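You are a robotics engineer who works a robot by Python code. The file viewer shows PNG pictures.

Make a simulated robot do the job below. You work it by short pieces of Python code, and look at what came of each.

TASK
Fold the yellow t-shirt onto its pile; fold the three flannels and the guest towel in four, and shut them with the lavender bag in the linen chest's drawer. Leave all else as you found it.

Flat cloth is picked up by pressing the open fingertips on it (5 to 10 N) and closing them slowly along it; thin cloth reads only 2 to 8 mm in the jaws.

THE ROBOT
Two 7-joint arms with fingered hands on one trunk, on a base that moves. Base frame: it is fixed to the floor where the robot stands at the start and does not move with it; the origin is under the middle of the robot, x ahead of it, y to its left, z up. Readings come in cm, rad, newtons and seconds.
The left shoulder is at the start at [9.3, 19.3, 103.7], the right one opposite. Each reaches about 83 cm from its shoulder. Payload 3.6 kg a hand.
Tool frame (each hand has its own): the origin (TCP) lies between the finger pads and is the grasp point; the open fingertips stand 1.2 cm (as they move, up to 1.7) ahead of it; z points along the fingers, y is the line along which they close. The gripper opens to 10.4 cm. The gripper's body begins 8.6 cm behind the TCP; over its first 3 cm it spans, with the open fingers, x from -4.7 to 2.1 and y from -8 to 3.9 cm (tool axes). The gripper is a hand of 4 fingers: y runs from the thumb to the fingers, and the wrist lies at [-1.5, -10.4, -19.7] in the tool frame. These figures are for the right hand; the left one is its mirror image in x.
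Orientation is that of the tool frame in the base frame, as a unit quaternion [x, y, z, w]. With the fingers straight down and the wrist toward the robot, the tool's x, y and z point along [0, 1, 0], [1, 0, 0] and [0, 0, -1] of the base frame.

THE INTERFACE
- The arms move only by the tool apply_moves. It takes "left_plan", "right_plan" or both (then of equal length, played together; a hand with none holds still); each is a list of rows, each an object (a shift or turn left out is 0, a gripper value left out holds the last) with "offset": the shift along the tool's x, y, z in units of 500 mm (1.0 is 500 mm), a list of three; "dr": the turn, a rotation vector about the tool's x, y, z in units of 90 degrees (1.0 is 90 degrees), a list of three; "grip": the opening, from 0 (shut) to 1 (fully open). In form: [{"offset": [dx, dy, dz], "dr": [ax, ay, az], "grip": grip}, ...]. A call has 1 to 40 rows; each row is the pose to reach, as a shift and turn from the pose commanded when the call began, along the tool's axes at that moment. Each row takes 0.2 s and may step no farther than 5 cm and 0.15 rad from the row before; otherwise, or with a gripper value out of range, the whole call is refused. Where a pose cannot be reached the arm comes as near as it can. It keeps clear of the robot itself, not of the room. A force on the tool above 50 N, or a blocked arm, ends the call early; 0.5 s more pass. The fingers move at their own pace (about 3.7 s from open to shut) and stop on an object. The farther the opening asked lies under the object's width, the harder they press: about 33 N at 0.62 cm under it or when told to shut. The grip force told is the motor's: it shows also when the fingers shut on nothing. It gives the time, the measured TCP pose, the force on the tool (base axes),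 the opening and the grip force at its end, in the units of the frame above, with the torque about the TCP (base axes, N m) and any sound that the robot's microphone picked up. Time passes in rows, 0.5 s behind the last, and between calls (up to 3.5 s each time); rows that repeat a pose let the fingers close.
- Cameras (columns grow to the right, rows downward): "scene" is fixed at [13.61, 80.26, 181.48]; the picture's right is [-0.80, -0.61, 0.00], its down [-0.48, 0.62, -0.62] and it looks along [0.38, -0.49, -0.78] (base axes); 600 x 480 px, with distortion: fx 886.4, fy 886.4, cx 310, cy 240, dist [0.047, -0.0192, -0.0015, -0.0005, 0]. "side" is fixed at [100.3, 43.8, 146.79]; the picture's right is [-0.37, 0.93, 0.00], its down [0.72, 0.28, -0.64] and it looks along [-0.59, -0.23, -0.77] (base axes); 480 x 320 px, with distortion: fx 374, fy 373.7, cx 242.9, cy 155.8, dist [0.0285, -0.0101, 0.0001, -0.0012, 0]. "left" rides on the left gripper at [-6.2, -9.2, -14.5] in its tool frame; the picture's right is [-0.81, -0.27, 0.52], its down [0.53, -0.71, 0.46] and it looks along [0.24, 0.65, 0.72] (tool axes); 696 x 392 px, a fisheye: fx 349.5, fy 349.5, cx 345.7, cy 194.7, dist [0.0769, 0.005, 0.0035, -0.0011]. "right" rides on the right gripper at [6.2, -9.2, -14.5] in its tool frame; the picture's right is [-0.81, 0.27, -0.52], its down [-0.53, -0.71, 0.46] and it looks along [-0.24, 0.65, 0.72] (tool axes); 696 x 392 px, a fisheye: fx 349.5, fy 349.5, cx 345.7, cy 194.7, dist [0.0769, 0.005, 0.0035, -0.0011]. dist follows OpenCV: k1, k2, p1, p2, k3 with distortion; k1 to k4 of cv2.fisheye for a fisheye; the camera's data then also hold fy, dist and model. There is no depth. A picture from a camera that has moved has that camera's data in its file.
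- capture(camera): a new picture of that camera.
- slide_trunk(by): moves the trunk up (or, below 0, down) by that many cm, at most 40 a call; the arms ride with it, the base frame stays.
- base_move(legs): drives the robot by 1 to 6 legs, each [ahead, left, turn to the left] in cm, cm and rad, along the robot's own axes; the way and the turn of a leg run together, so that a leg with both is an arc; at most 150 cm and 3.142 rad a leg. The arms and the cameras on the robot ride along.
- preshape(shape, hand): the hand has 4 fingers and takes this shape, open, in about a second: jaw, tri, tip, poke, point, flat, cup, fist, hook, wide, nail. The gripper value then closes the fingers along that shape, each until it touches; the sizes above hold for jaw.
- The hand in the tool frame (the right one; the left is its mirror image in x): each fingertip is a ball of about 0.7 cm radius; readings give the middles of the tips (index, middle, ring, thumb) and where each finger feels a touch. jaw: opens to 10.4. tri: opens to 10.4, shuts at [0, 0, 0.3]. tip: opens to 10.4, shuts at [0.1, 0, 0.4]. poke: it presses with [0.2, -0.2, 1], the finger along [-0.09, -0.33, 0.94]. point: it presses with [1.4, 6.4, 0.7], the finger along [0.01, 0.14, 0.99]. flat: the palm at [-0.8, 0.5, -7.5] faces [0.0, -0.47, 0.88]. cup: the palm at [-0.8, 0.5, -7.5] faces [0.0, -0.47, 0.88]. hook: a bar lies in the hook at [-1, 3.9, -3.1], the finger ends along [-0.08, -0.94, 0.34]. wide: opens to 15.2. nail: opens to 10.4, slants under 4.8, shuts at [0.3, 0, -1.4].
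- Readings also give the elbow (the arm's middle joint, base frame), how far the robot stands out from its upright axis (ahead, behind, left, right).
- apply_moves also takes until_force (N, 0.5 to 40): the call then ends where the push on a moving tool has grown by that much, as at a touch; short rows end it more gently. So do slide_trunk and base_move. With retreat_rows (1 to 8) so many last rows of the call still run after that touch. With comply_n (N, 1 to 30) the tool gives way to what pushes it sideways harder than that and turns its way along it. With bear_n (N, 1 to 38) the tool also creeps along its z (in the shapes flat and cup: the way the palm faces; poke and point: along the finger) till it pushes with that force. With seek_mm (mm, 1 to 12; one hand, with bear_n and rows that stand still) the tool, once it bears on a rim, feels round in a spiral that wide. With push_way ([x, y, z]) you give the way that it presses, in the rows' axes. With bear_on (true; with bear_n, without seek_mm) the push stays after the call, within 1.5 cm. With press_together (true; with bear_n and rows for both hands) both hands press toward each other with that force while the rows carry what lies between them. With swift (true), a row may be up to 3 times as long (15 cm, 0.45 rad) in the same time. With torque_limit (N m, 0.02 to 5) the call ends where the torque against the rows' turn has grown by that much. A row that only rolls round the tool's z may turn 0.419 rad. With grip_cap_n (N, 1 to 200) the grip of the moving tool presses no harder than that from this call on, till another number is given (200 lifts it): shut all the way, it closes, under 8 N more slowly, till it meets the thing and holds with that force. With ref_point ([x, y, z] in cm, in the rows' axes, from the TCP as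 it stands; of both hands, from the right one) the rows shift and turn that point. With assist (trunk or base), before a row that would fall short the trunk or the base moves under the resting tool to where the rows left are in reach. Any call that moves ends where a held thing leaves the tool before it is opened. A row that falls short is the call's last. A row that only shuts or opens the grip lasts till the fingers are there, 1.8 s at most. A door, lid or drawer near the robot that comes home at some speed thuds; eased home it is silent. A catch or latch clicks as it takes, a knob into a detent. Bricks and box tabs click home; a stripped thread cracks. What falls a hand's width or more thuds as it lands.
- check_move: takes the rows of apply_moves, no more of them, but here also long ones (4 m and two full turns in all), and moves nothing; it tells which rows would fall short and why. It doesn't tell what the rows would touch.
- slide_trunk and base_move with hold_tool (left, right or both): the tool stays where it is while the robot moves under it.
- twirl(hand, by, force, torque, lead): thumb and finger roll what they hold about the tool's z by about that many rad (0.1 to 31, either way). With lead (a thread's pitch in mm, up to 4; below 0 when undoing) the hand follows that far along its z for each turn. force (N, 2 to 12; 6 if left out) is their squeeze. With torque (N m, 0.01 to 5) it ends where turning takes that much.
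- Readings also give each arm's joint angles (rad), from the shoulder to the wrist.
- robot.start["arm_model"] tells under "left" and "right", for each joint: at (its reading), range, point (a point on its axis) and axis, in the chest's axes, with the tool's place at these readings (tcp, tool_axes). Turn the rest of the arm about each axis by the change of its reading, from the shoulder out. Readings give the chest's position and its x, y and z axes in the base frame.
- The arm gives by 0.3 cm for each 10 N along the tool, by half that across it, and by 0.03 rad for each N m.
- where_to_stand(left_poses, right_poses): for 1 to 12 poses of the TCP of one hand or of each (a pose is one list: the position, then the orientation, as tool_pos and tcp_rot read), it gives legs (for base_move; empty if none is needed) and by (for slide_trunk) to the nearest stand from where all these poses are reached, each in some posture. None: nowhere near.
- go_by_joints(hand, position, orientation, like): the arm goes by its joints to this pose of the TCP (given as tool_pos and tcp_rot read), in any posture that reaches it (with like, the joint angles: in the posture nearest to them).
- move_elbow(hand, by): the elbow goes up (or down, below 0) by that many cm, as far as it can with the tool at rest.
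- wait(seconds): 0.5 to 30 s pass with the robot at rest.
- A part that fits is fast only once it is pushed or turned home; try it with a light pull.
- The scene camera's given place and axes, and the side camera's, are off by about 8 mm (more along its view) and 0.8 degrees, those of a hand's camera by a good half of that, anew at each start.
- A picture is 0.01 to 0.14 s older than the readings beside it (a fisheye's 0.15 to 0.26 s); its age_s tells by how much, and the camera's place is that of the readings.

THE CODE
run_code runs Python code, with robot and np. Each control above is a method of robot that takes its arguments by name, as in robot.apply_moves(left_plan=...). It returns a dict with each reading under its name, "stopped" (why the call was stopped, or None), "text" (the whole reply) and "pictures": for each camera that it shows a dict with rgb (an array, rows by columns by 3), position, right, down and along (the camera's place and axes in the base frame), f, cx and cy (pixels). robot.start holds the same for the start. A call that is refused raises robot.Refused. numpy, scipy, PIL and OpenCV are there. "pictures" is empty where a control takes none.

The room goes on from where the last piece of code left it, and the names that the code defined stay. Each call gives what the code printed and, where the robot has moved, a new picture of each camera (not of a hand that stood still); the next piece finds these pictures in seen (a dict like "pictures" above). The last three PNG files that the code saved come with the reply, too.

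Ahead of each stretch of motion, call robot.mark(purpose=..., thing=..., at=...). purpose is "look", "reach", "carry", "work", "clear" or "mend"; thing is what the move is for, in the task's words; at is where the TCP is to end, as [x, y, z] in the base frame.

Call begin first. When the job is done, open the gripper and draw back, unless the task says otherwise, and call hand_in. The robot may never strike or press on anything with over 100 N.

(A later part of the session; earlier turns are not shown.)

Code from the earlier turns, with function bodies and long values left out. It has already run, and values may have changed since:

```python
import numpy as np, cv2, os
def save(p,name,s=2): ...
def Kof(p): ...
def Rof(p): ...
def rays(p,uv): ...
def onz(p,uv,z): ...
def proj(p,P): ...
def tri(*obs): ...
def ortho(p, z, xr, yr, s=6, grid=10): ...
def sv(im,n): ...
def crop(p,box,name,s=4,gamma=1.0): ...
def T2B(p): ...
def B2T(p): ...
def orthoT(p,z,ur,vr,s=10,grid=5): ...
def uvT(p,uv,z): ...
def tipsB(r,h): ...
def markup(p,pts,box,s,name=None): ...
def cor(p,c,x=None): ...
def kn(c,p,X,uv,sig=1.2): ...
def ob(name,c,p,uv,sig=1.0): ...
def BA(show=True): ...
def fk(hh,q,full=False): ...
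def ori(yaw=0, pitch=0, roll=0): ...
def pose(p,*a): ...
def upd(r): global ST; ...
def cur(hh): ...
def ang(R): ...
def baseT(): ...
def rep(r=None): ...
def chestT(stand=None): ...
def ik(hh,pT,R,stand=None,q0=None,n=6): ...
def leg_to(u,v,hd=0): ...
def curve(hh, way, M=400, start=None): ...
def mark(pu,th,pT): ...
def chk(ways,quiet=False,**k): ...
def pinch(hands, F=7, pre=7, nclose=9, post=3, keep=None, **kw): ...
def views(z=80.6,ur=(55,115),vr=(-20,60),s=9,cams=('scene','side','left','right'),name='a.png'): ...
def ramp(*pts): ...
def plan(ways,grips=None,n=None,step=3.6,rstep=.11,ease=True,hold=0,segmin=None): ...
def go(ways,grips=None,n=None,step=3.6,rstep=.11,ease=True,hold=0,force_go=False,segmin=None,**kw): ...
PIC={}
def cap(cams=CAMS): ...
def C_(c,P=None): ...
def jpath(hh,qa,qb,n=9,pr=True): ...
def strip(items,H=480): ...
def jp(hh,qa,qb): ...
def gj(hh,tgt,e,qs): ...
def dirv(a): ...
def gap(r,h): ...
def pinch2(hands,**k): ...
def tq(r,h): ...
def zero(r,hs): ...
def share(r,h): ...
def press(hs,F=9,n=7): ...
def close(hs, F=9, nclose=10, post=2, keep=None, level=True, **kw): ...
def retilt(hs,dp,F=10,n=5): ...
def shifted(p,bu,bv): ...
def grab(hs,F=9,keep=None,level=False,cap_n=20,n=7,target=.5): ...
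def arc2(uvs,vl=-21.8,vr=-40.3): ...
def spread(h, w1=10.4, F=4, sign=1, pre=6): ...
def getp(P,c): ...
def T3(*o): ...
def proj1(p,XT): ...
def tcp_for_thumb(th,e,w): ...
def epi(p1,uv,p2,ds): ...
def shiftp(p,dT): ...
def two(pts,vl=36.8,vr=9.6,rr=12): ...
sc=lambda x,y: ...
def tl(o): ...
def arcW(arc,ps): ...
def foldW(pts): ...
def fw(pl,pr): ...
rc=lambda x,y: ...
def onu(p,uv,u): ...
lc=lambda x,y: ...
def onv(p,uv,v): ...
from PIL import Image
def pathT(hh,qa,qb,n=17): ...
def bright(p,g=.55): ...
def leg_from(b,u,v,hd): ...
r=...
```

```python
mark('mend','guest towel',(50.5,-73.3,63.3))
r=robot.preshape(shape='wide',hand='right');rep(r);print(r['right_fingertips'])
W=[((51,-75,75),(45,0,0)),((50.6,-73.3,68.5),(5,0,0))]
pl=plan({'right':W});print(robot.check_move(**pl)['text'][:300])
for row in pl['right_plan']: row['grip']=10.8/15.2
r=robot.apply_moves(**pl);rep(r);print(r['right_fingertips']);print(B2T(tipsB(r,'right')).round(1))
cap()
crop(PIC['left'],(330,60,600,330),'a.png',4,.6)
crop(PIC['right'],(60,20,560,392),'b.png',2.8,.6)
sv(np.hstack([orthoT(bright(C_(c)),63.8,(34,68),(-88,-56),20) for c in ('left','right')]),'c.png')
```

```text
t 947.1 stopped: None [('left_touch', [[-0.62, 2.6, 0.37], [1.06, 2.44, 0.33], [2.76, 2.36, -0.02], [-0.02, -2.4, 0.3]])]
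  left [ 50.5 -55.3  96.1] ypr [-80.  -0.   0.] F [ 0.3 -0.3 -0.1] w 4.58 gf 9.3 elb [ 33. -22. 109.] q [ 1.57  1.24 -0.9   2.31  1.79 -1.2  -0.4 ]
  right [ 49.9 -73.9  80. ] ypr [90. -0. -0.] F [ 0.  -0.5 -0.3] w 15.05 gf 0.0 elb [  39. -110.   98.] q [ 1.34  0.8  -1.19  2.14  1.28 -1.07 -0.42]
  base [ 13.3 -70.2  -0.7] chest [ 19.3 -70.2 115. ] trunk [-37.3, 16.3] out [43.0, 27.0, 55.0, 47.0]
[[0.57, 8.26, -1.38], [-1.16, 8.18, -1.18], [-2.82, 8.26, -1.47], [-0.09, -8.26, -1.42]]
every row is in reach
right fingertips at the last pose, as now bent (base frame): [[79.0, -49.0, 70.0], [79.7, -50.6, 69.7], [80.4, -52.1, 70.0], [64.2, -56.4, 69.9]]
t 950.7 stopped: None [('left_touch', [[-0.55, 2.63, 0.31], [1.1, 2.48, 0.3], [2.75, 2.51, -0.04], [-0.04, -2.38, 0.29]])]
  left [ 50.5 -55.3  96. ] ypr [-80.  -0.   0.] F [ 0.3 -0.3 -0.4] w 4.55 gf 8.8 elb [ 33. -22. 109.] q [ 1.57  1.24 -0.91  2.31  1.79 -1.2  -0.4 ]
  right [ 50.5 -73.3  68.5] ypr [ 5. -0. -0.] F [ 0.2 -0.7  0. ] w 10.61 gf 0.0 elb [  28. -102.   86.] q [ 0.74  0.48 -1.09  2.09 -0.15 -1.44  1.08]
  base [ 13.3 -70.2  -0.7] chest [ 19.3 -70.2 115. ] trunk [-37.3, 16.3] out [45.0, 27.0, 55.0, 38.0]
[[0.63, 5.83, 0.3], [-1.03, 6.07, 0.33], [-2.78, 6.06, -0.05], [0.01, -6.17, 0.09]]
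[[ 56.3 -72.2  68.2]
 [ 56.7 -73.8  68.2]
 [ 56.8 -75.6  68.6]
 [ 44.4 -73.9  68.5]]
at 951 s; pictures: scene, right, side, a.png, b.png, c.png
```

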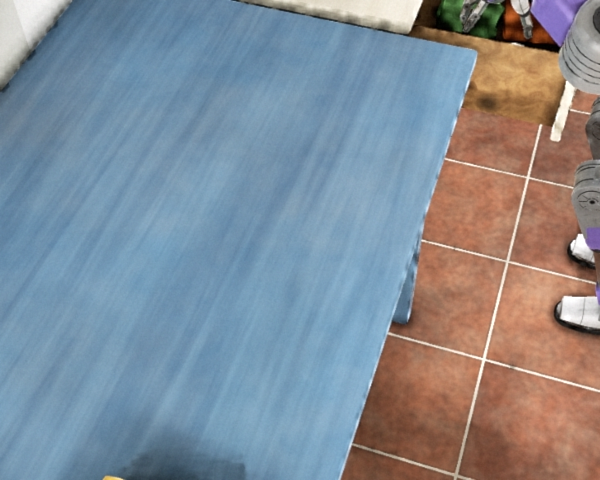

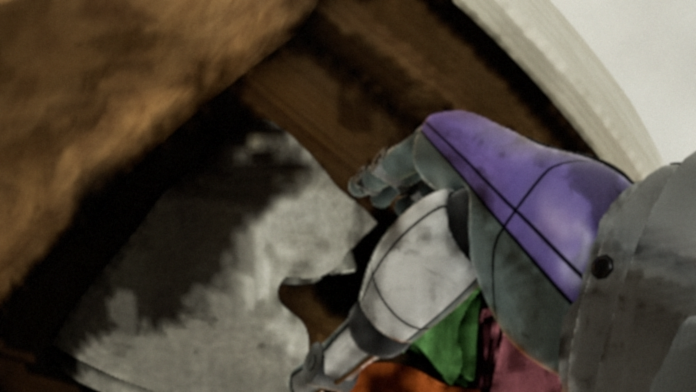

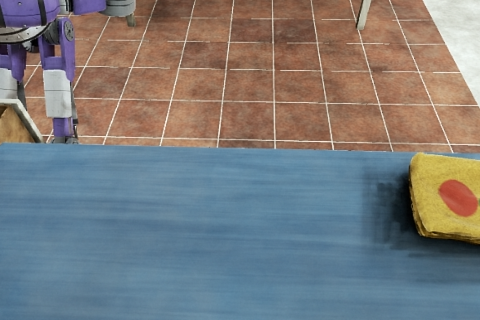

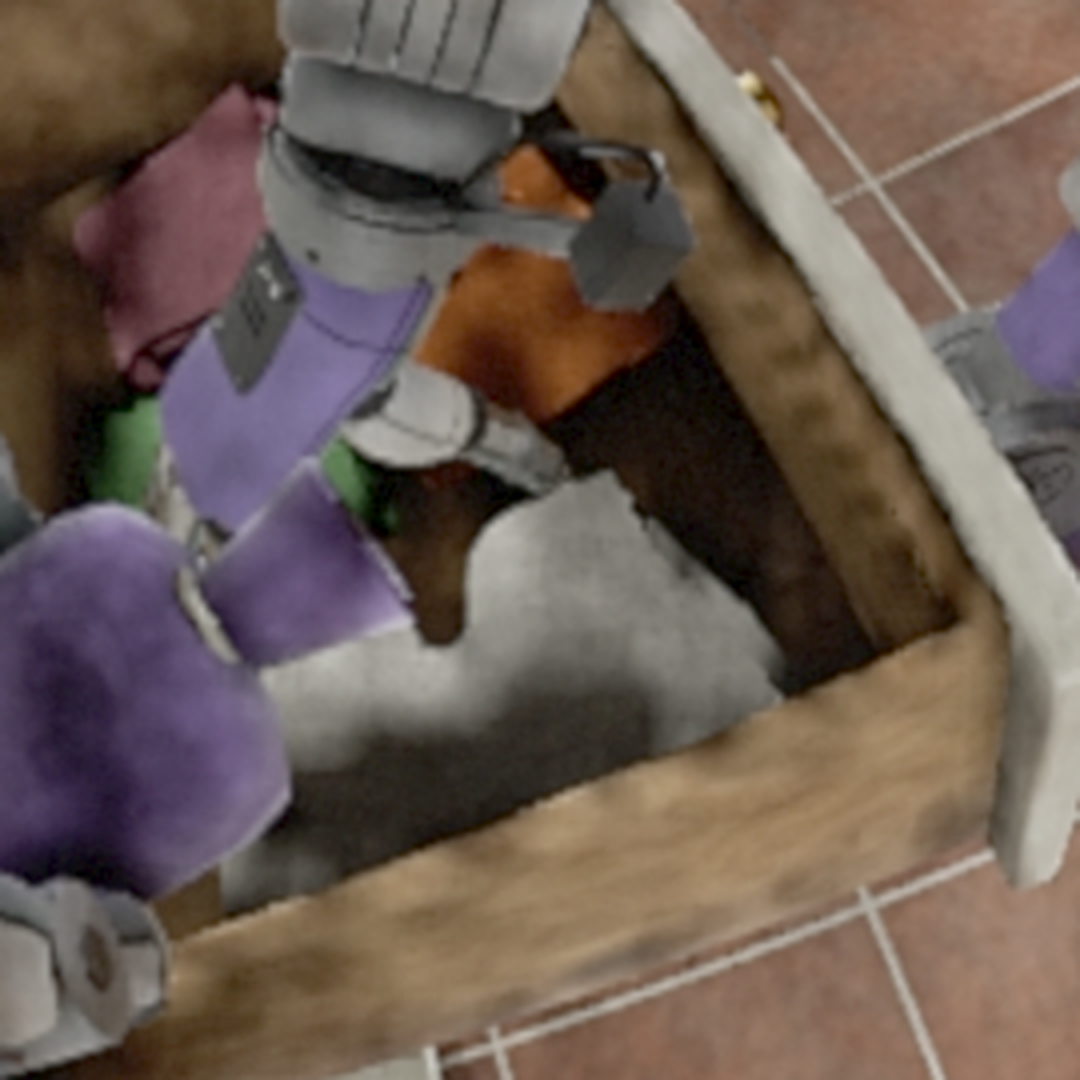

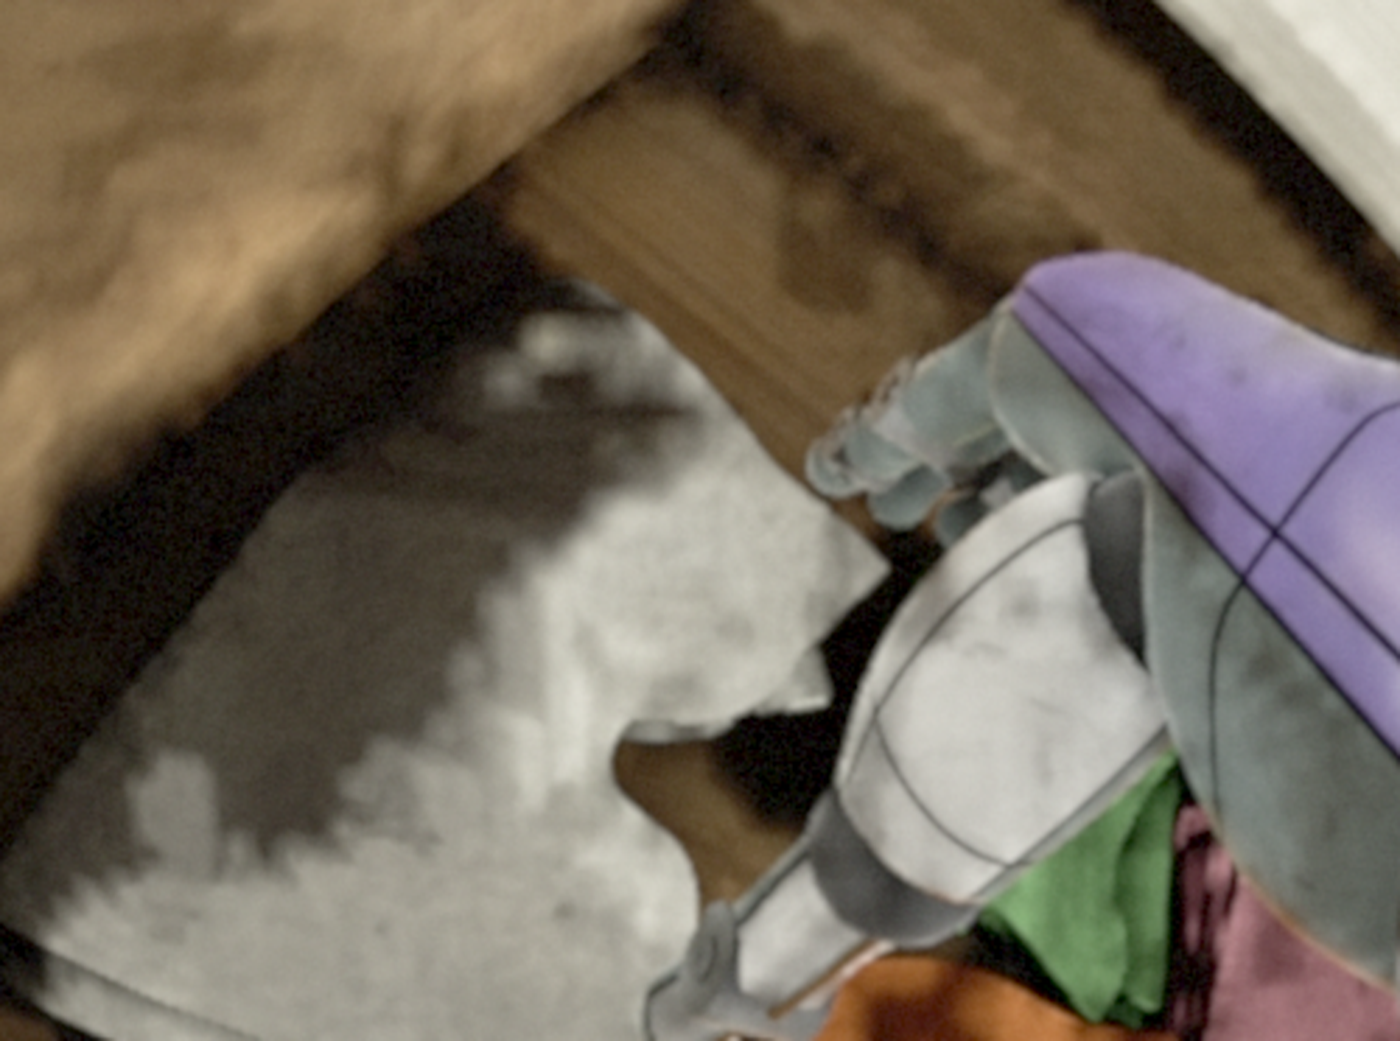

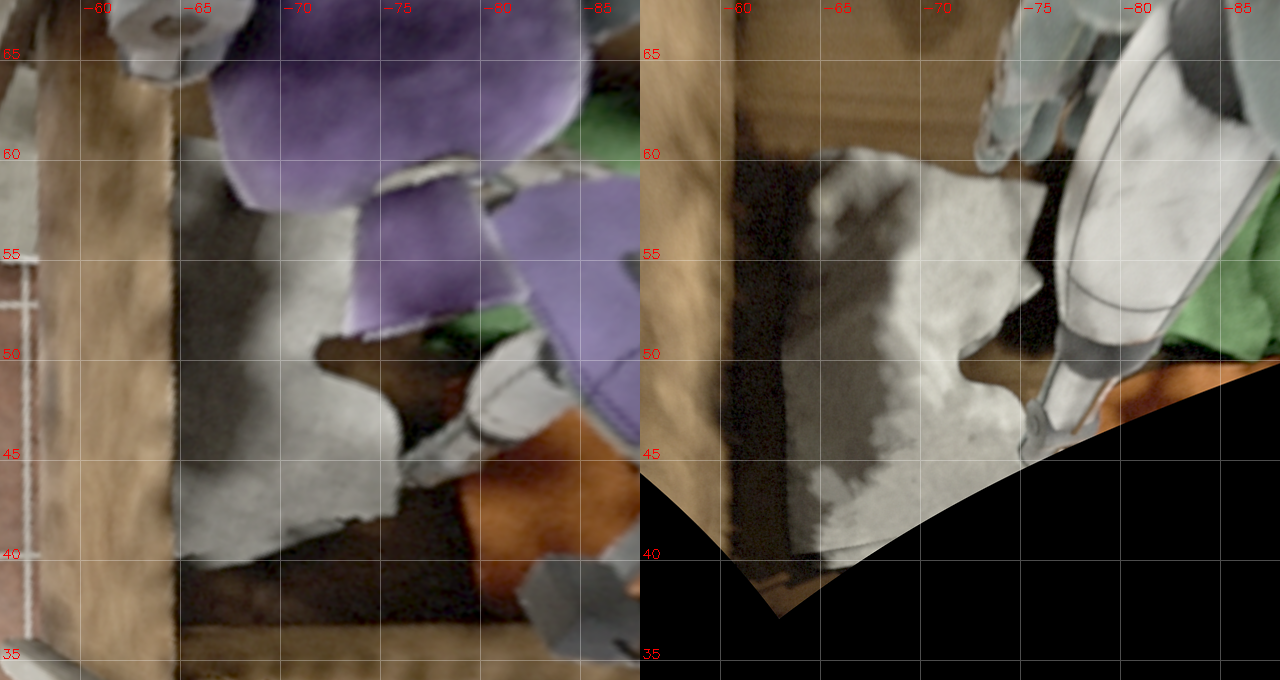

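```python
r=robot.move_elbow(hand='right',by=16);rep(r)
pl=plan({'right':[((50.3,-73.0,65.6),(5,0,0))]},segmin=[3],ease=False)
for row in pl['right_plan']: row['grip']=8.8/15.2
r=robot.apply_moves(**pl);rep(r)
print(B2T(tipsB(r,'right')).round(1))
zero(r,['right'])
r,s=press(['right'],4.5,9)
print(B2T(tipsB(r,'right')).round(1))
cap()
crop(PIC['left'],(330,0,600,330),'a.png',3.3,.6)
crop(PIC['right'],(60,20,560,392),'b.png',2.8,.6)
```

```text
t 952.8 stopped: None [('left_touch', [[-0.76, 2.63, 0.37], [1.13, 2.55, 0.32], [2.61, 2.51, 0.0], [-0.04, -2.49, 0.33]])]
  left [ 50.5 -55.3  96.1] ypr [-80.  -0.   0.] F [ 0.6 -0.2 -0.2] w 4.55 gf 9.1 elb [ 33. -22. 109.] q [ 1.57  1.24 -0.9   2.31  1.79 -1.2  -0.39]
  right [ 50.6 -73.4  68.5] ypr [ 5. -0. -0.] F [ 0.2 -0.7 -0.1] w 10.63 gf 0.1 elb [  48. -100.  102.] q [ 1.77  0.4  -2.23  2.1   0.22 -1.39  2.08]
  base [ 13.3 -70.2  -0.7] chest [ 19.3 -70.2 114.9] trunk [-37.3, 16.3] out [45.0, 27.0, 55.0, 36.0]
t 953.8 stopped: None [('left_touch', [[-0.65, 2.58, 0.42], [1.1, 2.51, 0.4], [2.66, 2.51, 0.0], [-0.11, -2.48, 0.23]])]
  left [ 50.5 -55.3  96. ] ypr [-80.  -0.   0.] F [ 0.5 -0.2 -0.4] w 4.58 gf 9.1 elb [ 33. -22. 109.] q [ 1.57  1.24 -0.91  2.31  1.79 -1.2  -0.4 ]
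  right [ 50.2 -72.9  65.6] ypr [5. 0. 0.] F [ 0.3 -0.7  0.1] w 9.02 gf 16.0 elb [  47. -100.  100.] q [ 1.65  0.4  -2.19  2.    0.15 -1.37  2.05]
  base [ 13.3 -70.2  -0.7] chest [ 19.3 -70.2 115. ] trunk [-37.3, 16.3] out [44.0, 27.0, 55.0, 36.0]
[[ 55.1 -71.9  65.2]
 [ 55.5 -73.5  65.2]
 [ 55.4 -75.3  65.5]
 [ 45.1 -73.3  65.1]]
t 956.2 stopped: None [('left_touch', [[-0.54, 2.62, 0.37], [1.01, 2.48, 0.38], [2.71, 2.5, 0.01], [0.07, -2.51, 0.3]])]
  left [ 50.5 -55.3  96. ] ypr [-80.  -0.   0.] F [ 0.4 -0.1 -0.2] w 4.58 gf 8.8 elb [ 33. -22. 109.] q [ 1.57  1.24 -0.91  2.31  1.79 -1.2  -0.4 ]
  right [ 50.3 -73.   64.2] ypr [5. 0. 0.] F [ 0.3 -0.6  1.1] w 3.09 gf 0.7 elb [ 46. -99.  99.] q [ 1.62  0.39 -2.2   1.96  0.12 -1.34  2.06]
  base [ 13.3 -70.2  -0.7] chest [ 19.3 -70.2 115. ] trunk [-37.3, 16.3] out [43.0, 27.0, 55.0, 36.0]
right Fz 1.0 load at y nan thumb share nan tips z [63.71 63.75 64.18 63.86]
[[ 52.3 -72.2  63.7]
 [ 52.6 -73.9  63.7]
 [ 52.2 -75.5  64.2]
 [ 47.8 -73.1  63.9]]
at 956 s; pictures: scene, right, side, a.png, b.png
```

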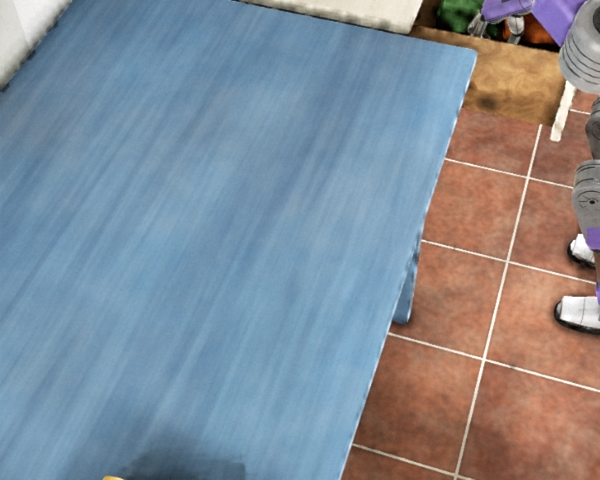

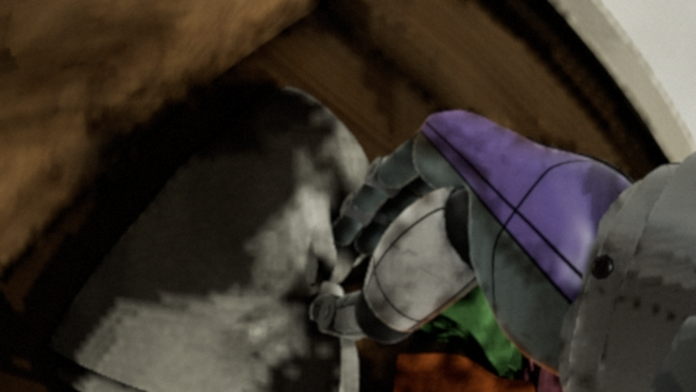

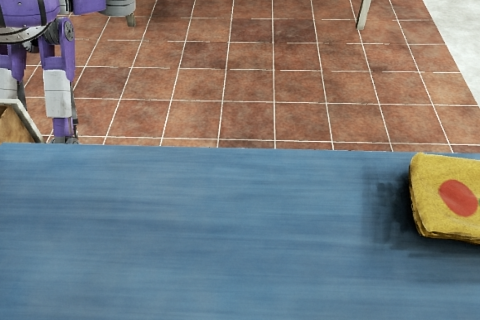

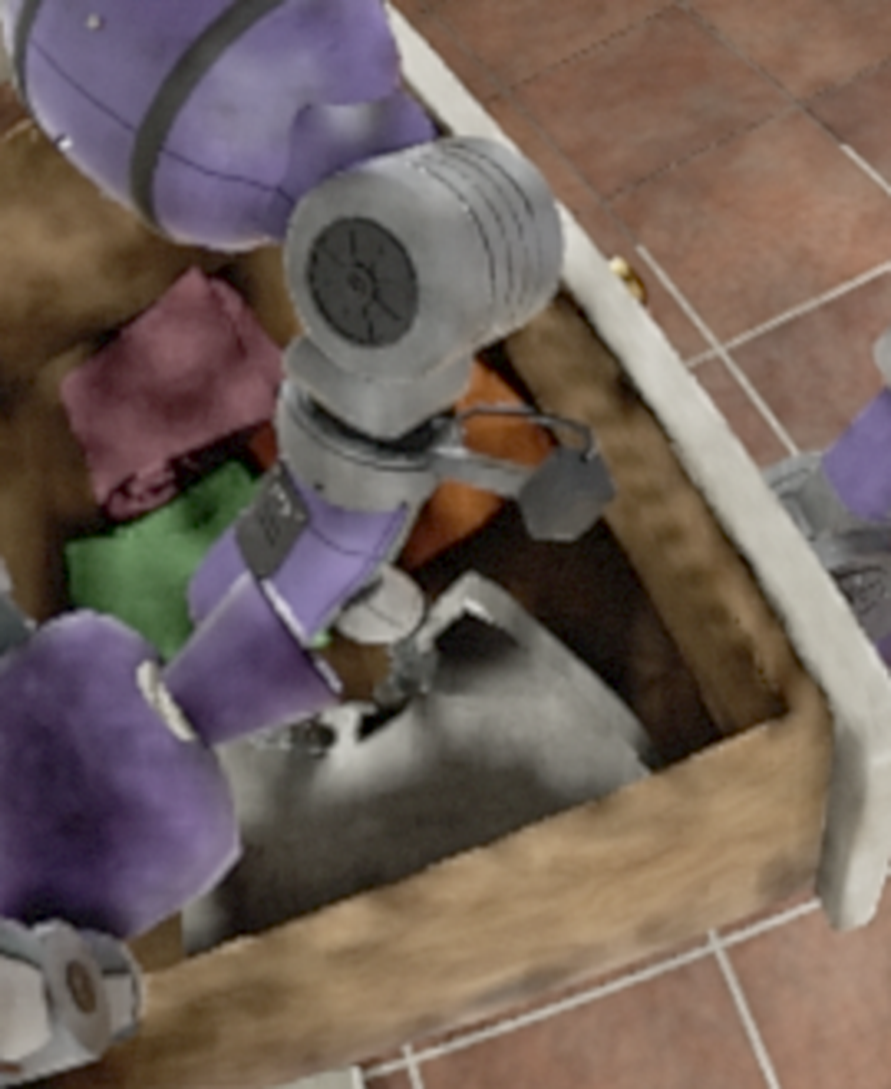

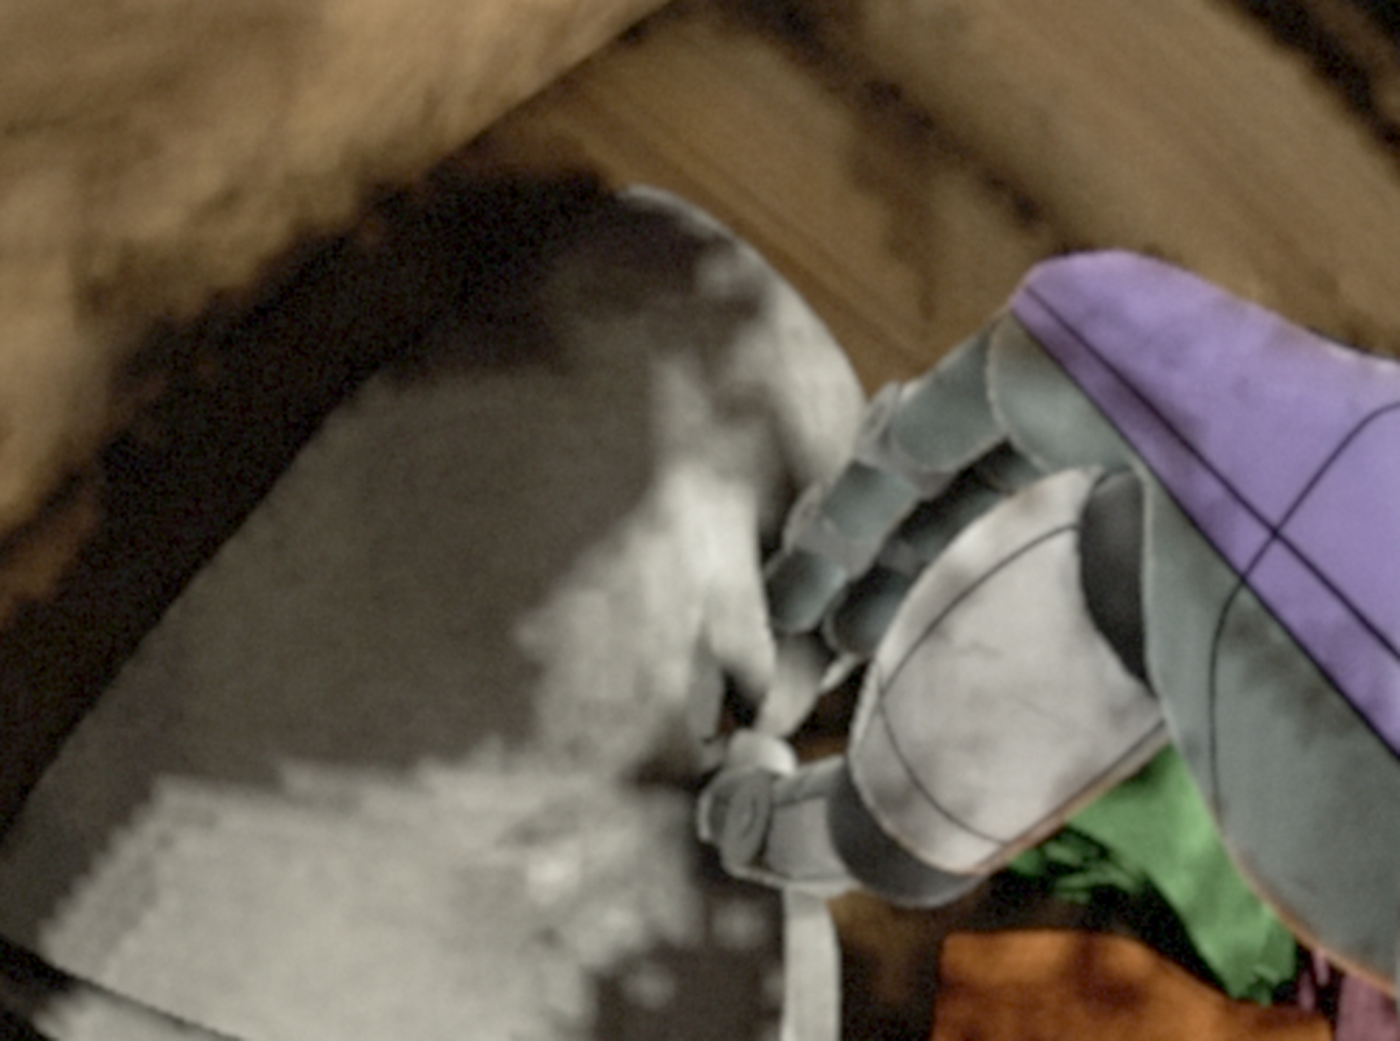

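```python
ws=[3.6]*4+list(np.arange(4.1,14.2,.5))
ws+= [ws[-1]]*3
rows=[{'offset':[0,0,float(np.interp(w,[9,10.6,13,15],[0,.1,.7,1.6])/50)],'grip':float(w/15.2)} for w in ws]
r=robot.apply_moves(right_plan=rows,bear_n=4);rep(r)
print(B2T(tipsB(r,'right')).round(1))
cap()
crop(PIC['left'],(330,0,600,330),'a.png',3.3,.6)
crop(PIC['right'],(60,20,560,392),'b.png',2.8,.6)
sv(np.hstack([orthoT(bright(C_(c)),63.8,(34,68),(-88,-56),20) for c in ('left','right')]),'c.png')
```

```text
t 964.8 stopped: None [('left_touch', [[-0.68, 2.65, 0.36], [1.09, 2.5, 0.32], [2.69, 2.38, -0.02], [-0.02, -2.53, 0.26]])]
  left [ 50.5 -55.3  96.1] ypr [-80.  -0.   0.] F [ 0.5 -0.2 -0.4] w 4.6 gf 8.9 elb [ 33. -22. 109.] q [ 1.57  1.24 -0.91  2.31  1.79 -1.2  -0.4 ]
  right [ 50.2 -73.   62.2] ypr [5. 0. 0.] F [-0.2 -0.7  4.8] w 13.23 gf 3.5 elb [ 46. -99.  98.] q [ 1.57  0.38 -2.19  1.89  0.09 -1.31  2.05]
  base [ 13.3 -70.2  -0.7] chest [ 19.3 -70.2 115. ] trunk [-37.3, 16.3] out [46.0, 27.0, 55.0, 36.0]
[[ 57.  -71.9  62.8]
 [ 57.7 -73.4  62.8]
 [ 57.4 -75.1  62.9]
 [ 43.4 -73.5  62.6]]
at 965 s; pictures: scene, right, side, a.png, b.png, c.png
```

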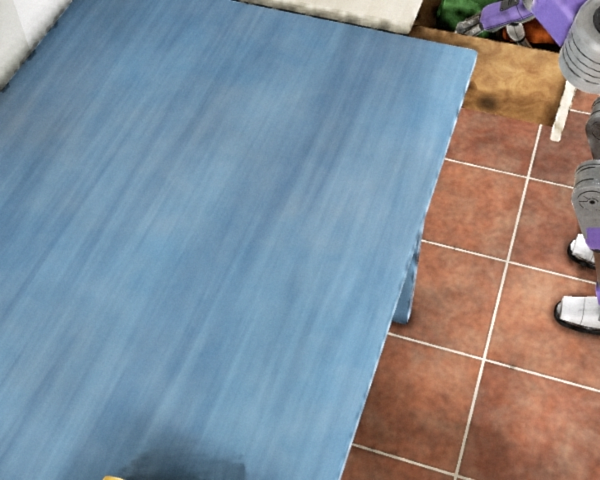

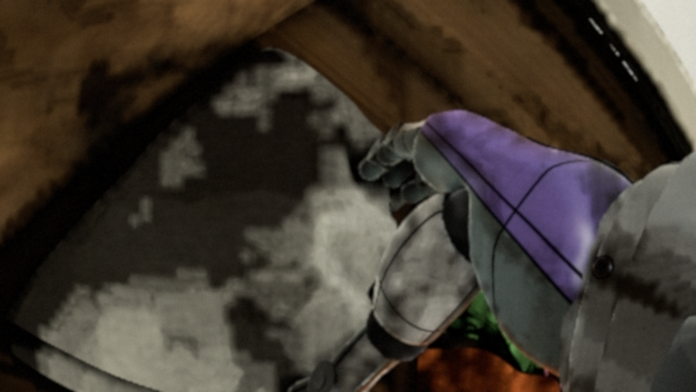

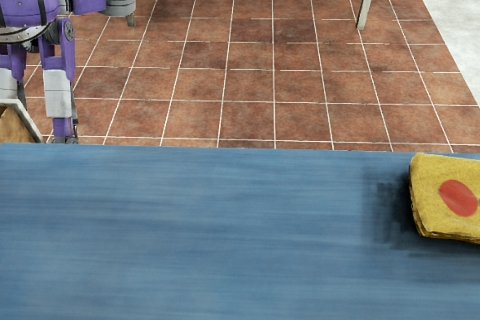

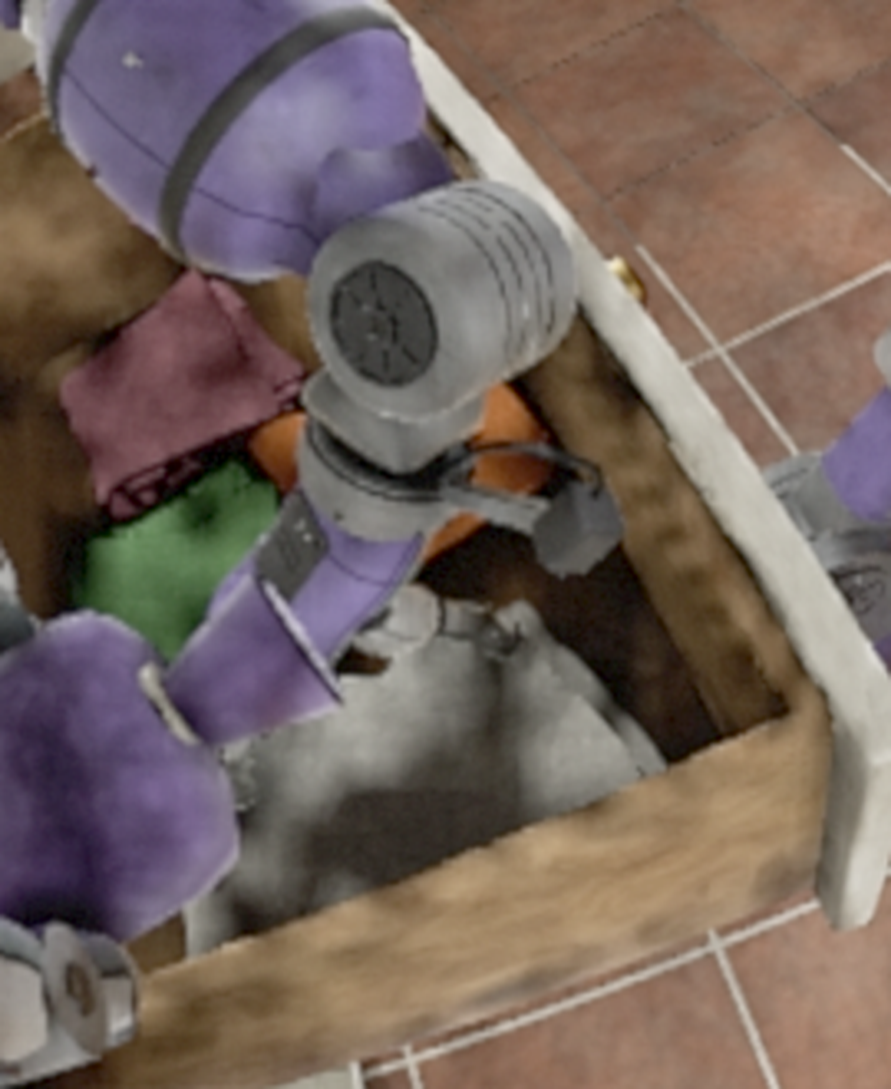

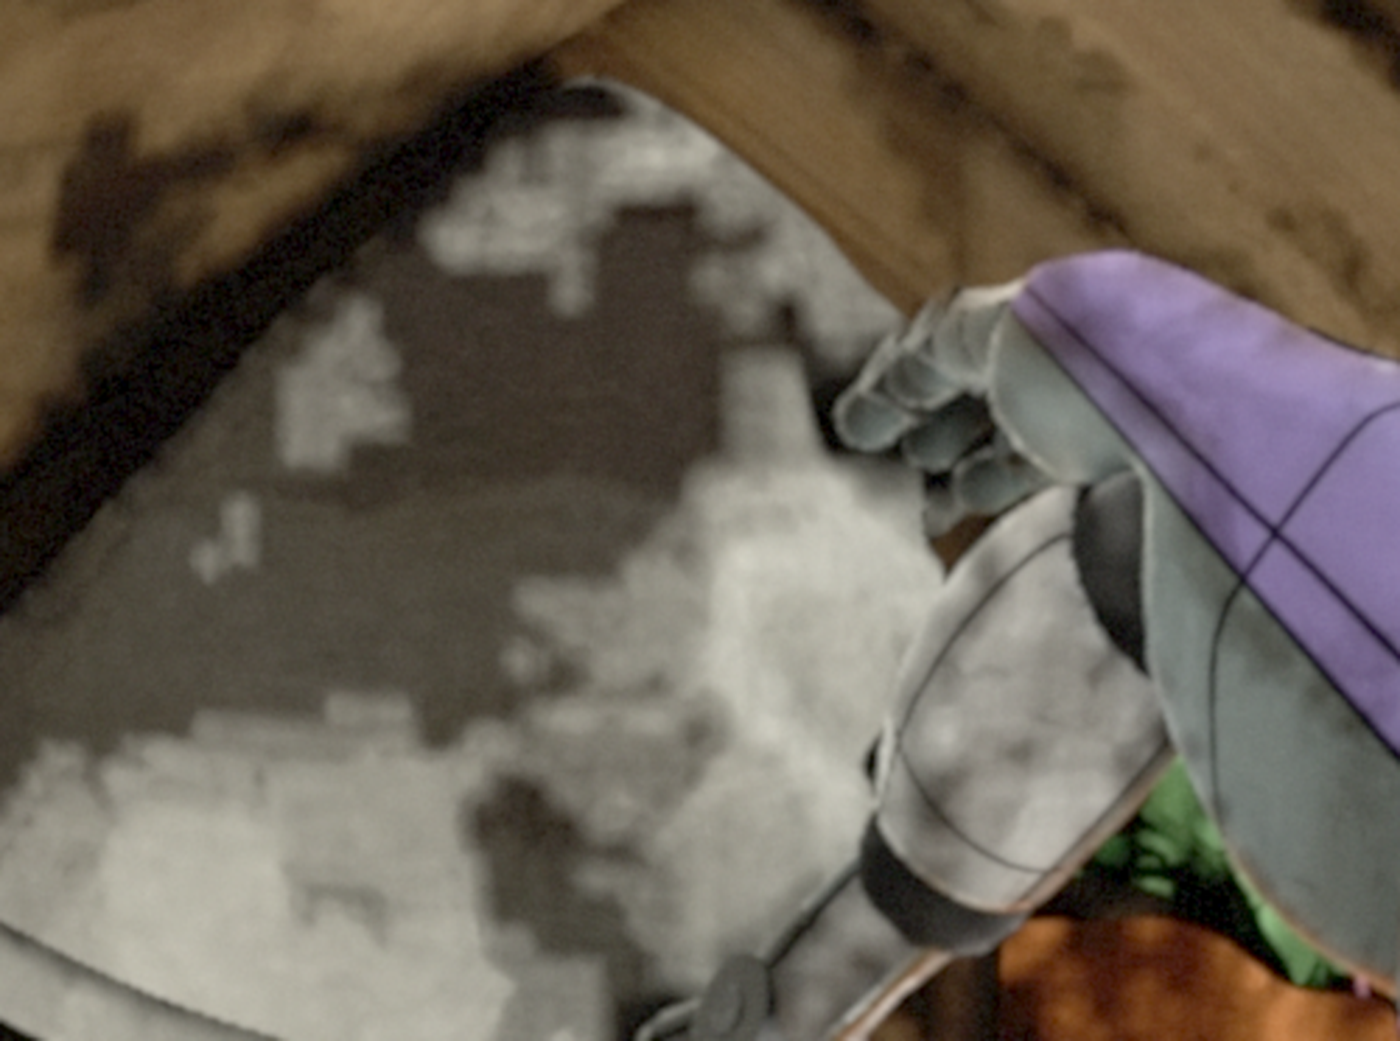

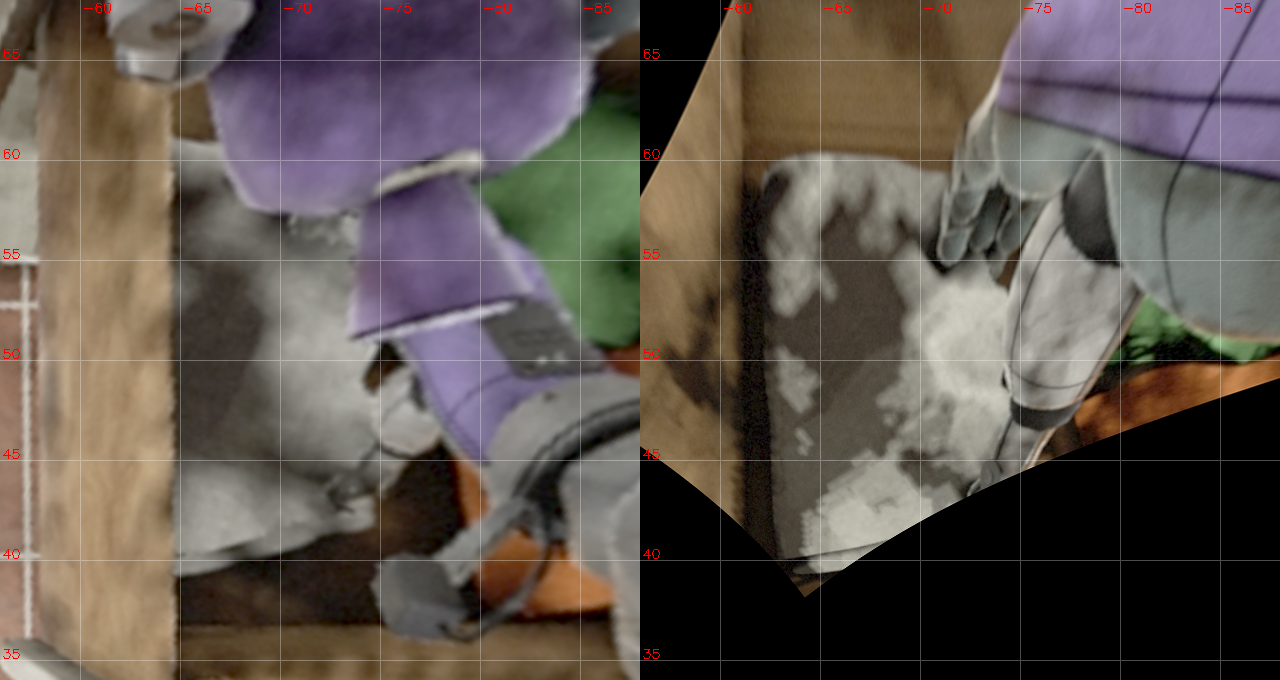

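```python
mark('clear','guest towel',(54,-83,77))
W=[((50.3,-73,65.5),(5,0,0)),((51,-74.5,70.5),(12,0,0)),((54,-80,76),(60,5,0)),((55,-82,76),(90,15,0))]
print(chk({'right':W},segmin=[3,2,3,3]))
pl=plan({'right':W},segmin=[3,2,3,3])
for i,row in enumerate(pl['right_plan']): row['grip']=(13.4 if i<6 else 10)/15.2
r=robot.apply_moves(**pl);rep(r)
cap()
crop(PIC['left'],(330,60,600,330),'a.png',4,.6)
crop(PIC['right'],(60,120,420,392),'b.png',3.8,.55)
sv(np.hstack([orthoT(bright(C_(c)),63.2,(34,68),(-88,-56),20) for c in ('left','right')]),'c.png')
```

```text
20 rows: ['every row is in reach']
True
t 969.6 stopped: None [('left_touch', [[-0.63, 2.61, 0.42], [1.07, 2.49, 0.35], [2.71, 2.41, -0.06], [0.02, -2.55, 0.27]])]
  left [ 50.5 -55.3  96. ] ypr [-80.  -0.   0.] F [ 0.4 -0.1 -0.3] w 4.55 gf 9.1 elb [ 33. -22. 109.] q [ 1.57  1.24 -0.91  2.31  1.79 -1.2  -0.4 ]
  right [ 55.  -81.9  76.1] ypr [90. 15.  0.] F [ 0.2 -0.6  0. ] w 9.67 gf 0.1 elb [  43. -112.  114.] q [ 2.18  0.83 -2.45  1.78 -0.05  0.47  1.08]
  base [ 13.3 -70.2  -0.7] chest [ 19.3 -70.2 115.1] trunk [-37.3, 16.3] out [49.0, 27.0, 55.0, 49.0]
at 970 s; pictures: scene, right, side, a.png, b.png, c.png
```

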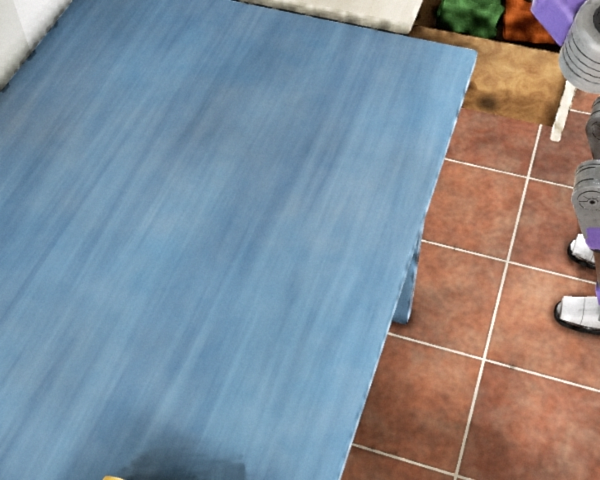

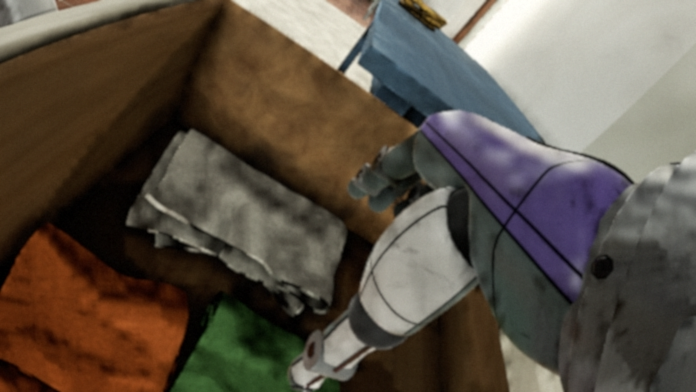

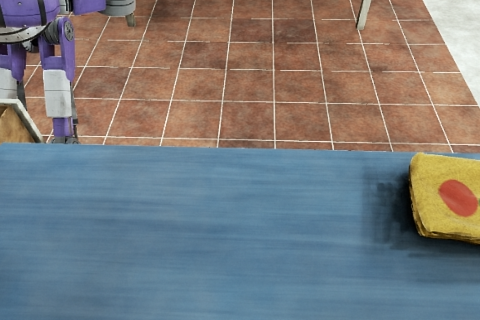

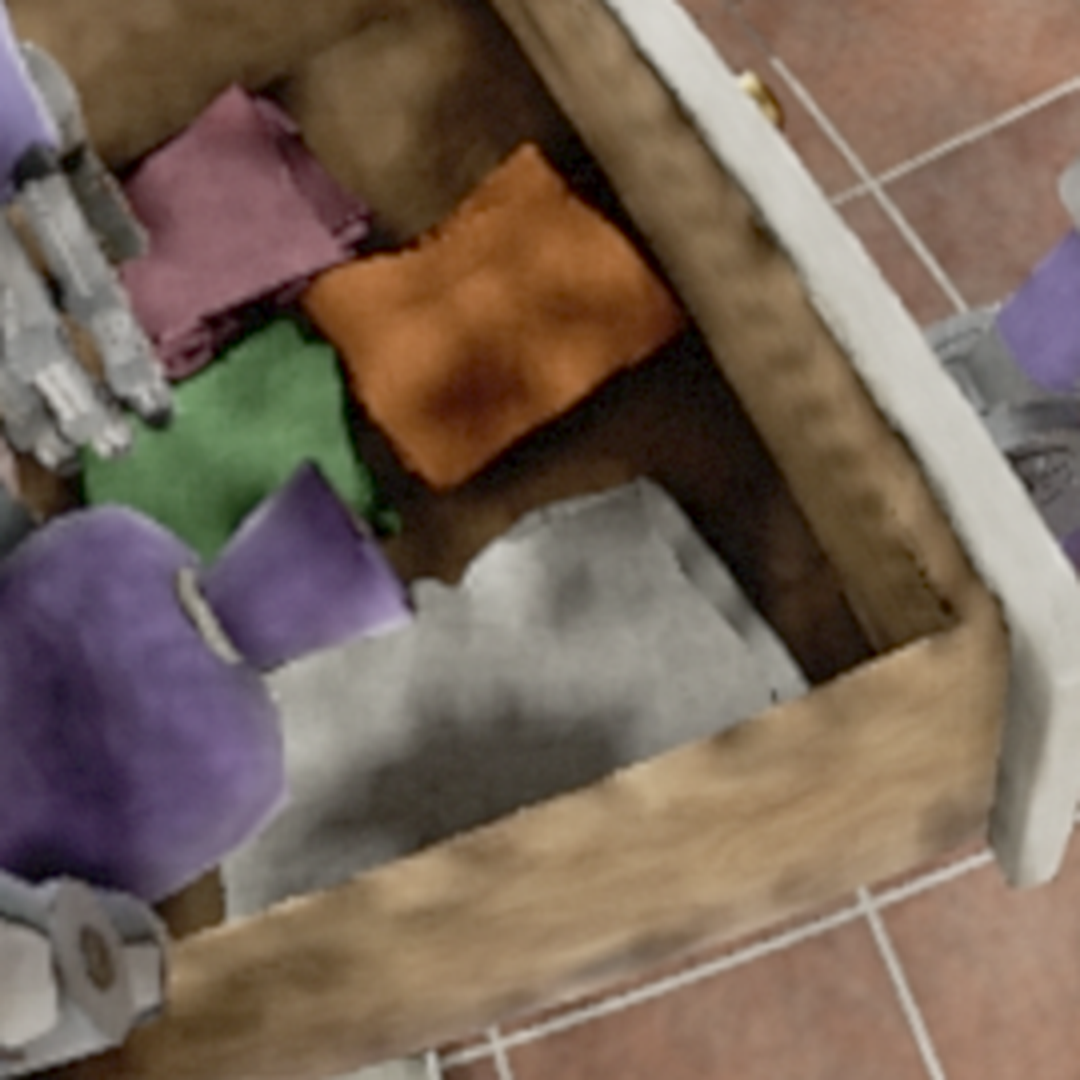

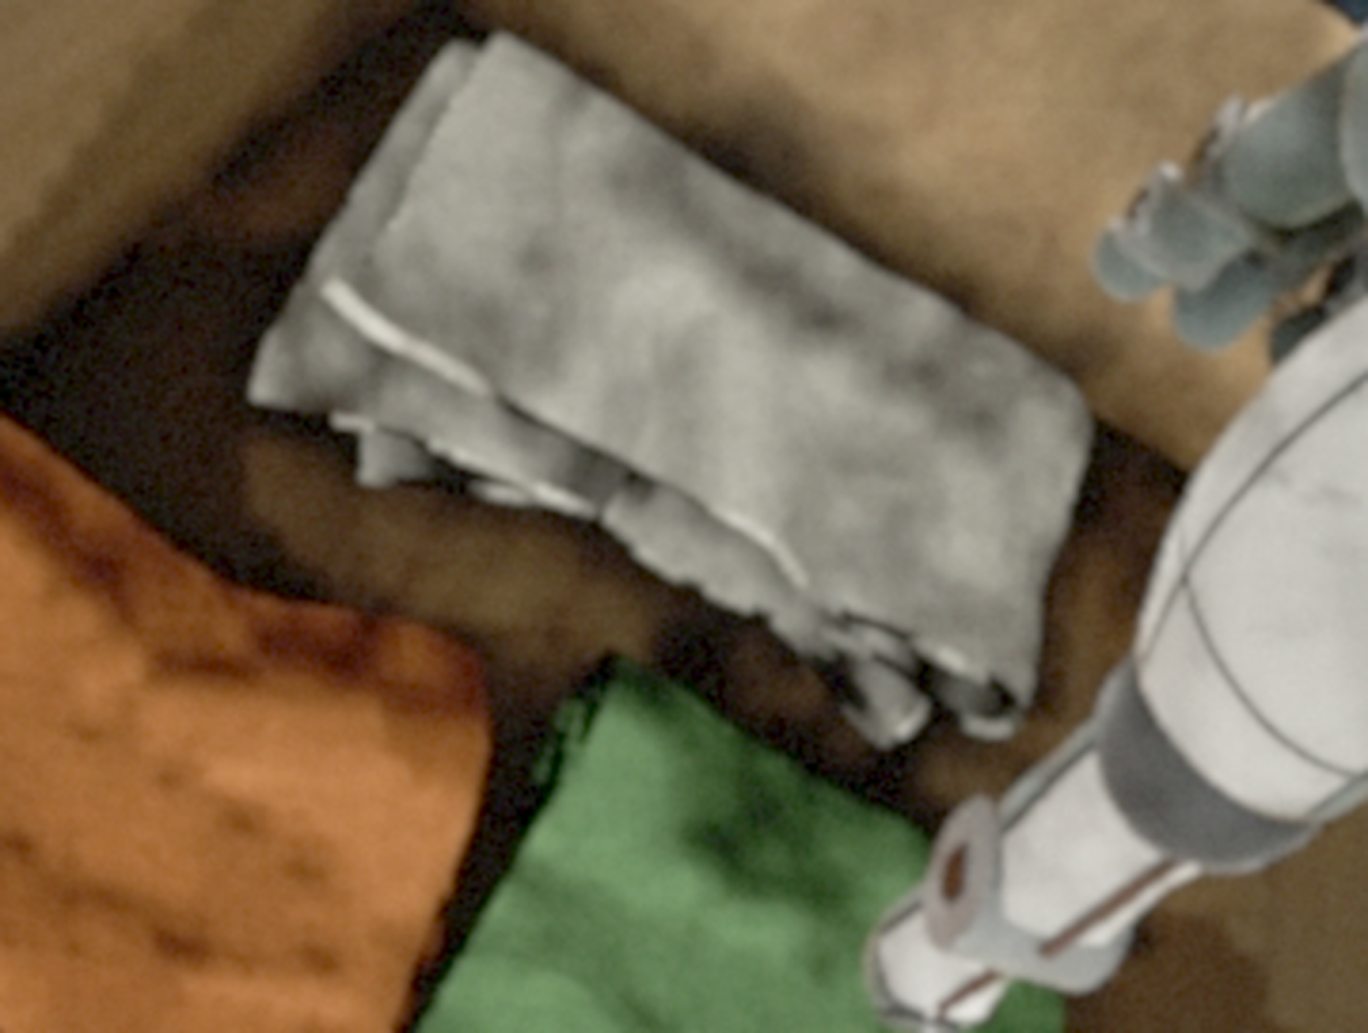

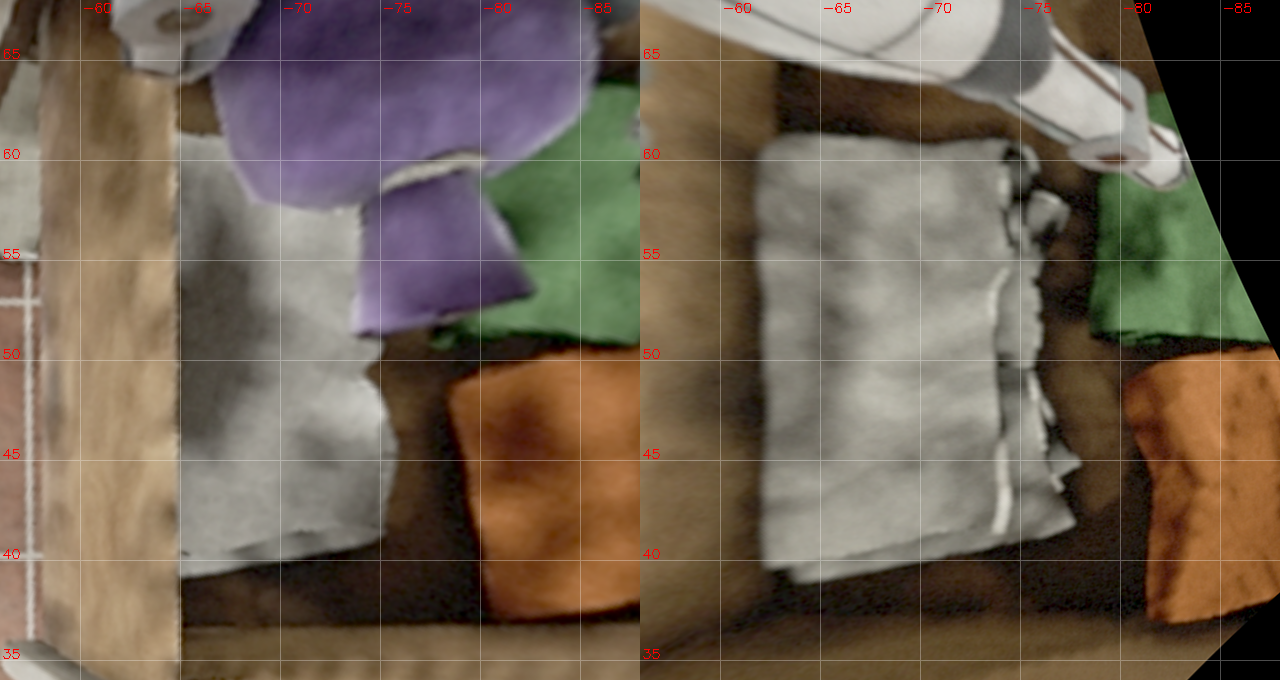

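```python
def avg(c,n=6):
    ps=[robot.capture(camera=c)['pictures'][c] for _ in range(n)]
    p=dict(ps[-1]);p['rgb']=np.mean([np.asarray(q['rgb'],float) for q in ps],axis=0);return p
pr=avg('right',8)
im=Image.fromarray(np.clip((pr['rgb']/160.)**.6*255,0,255).astype(np.uint8)).rotate(28,center=(235,255),resample=Image.BICUBIC).crop((100,190,360,300)).resize((1560,660),Image.LANCZOS);im.save('a.png')
```

```text
at 970 s; pictures: a.png
```

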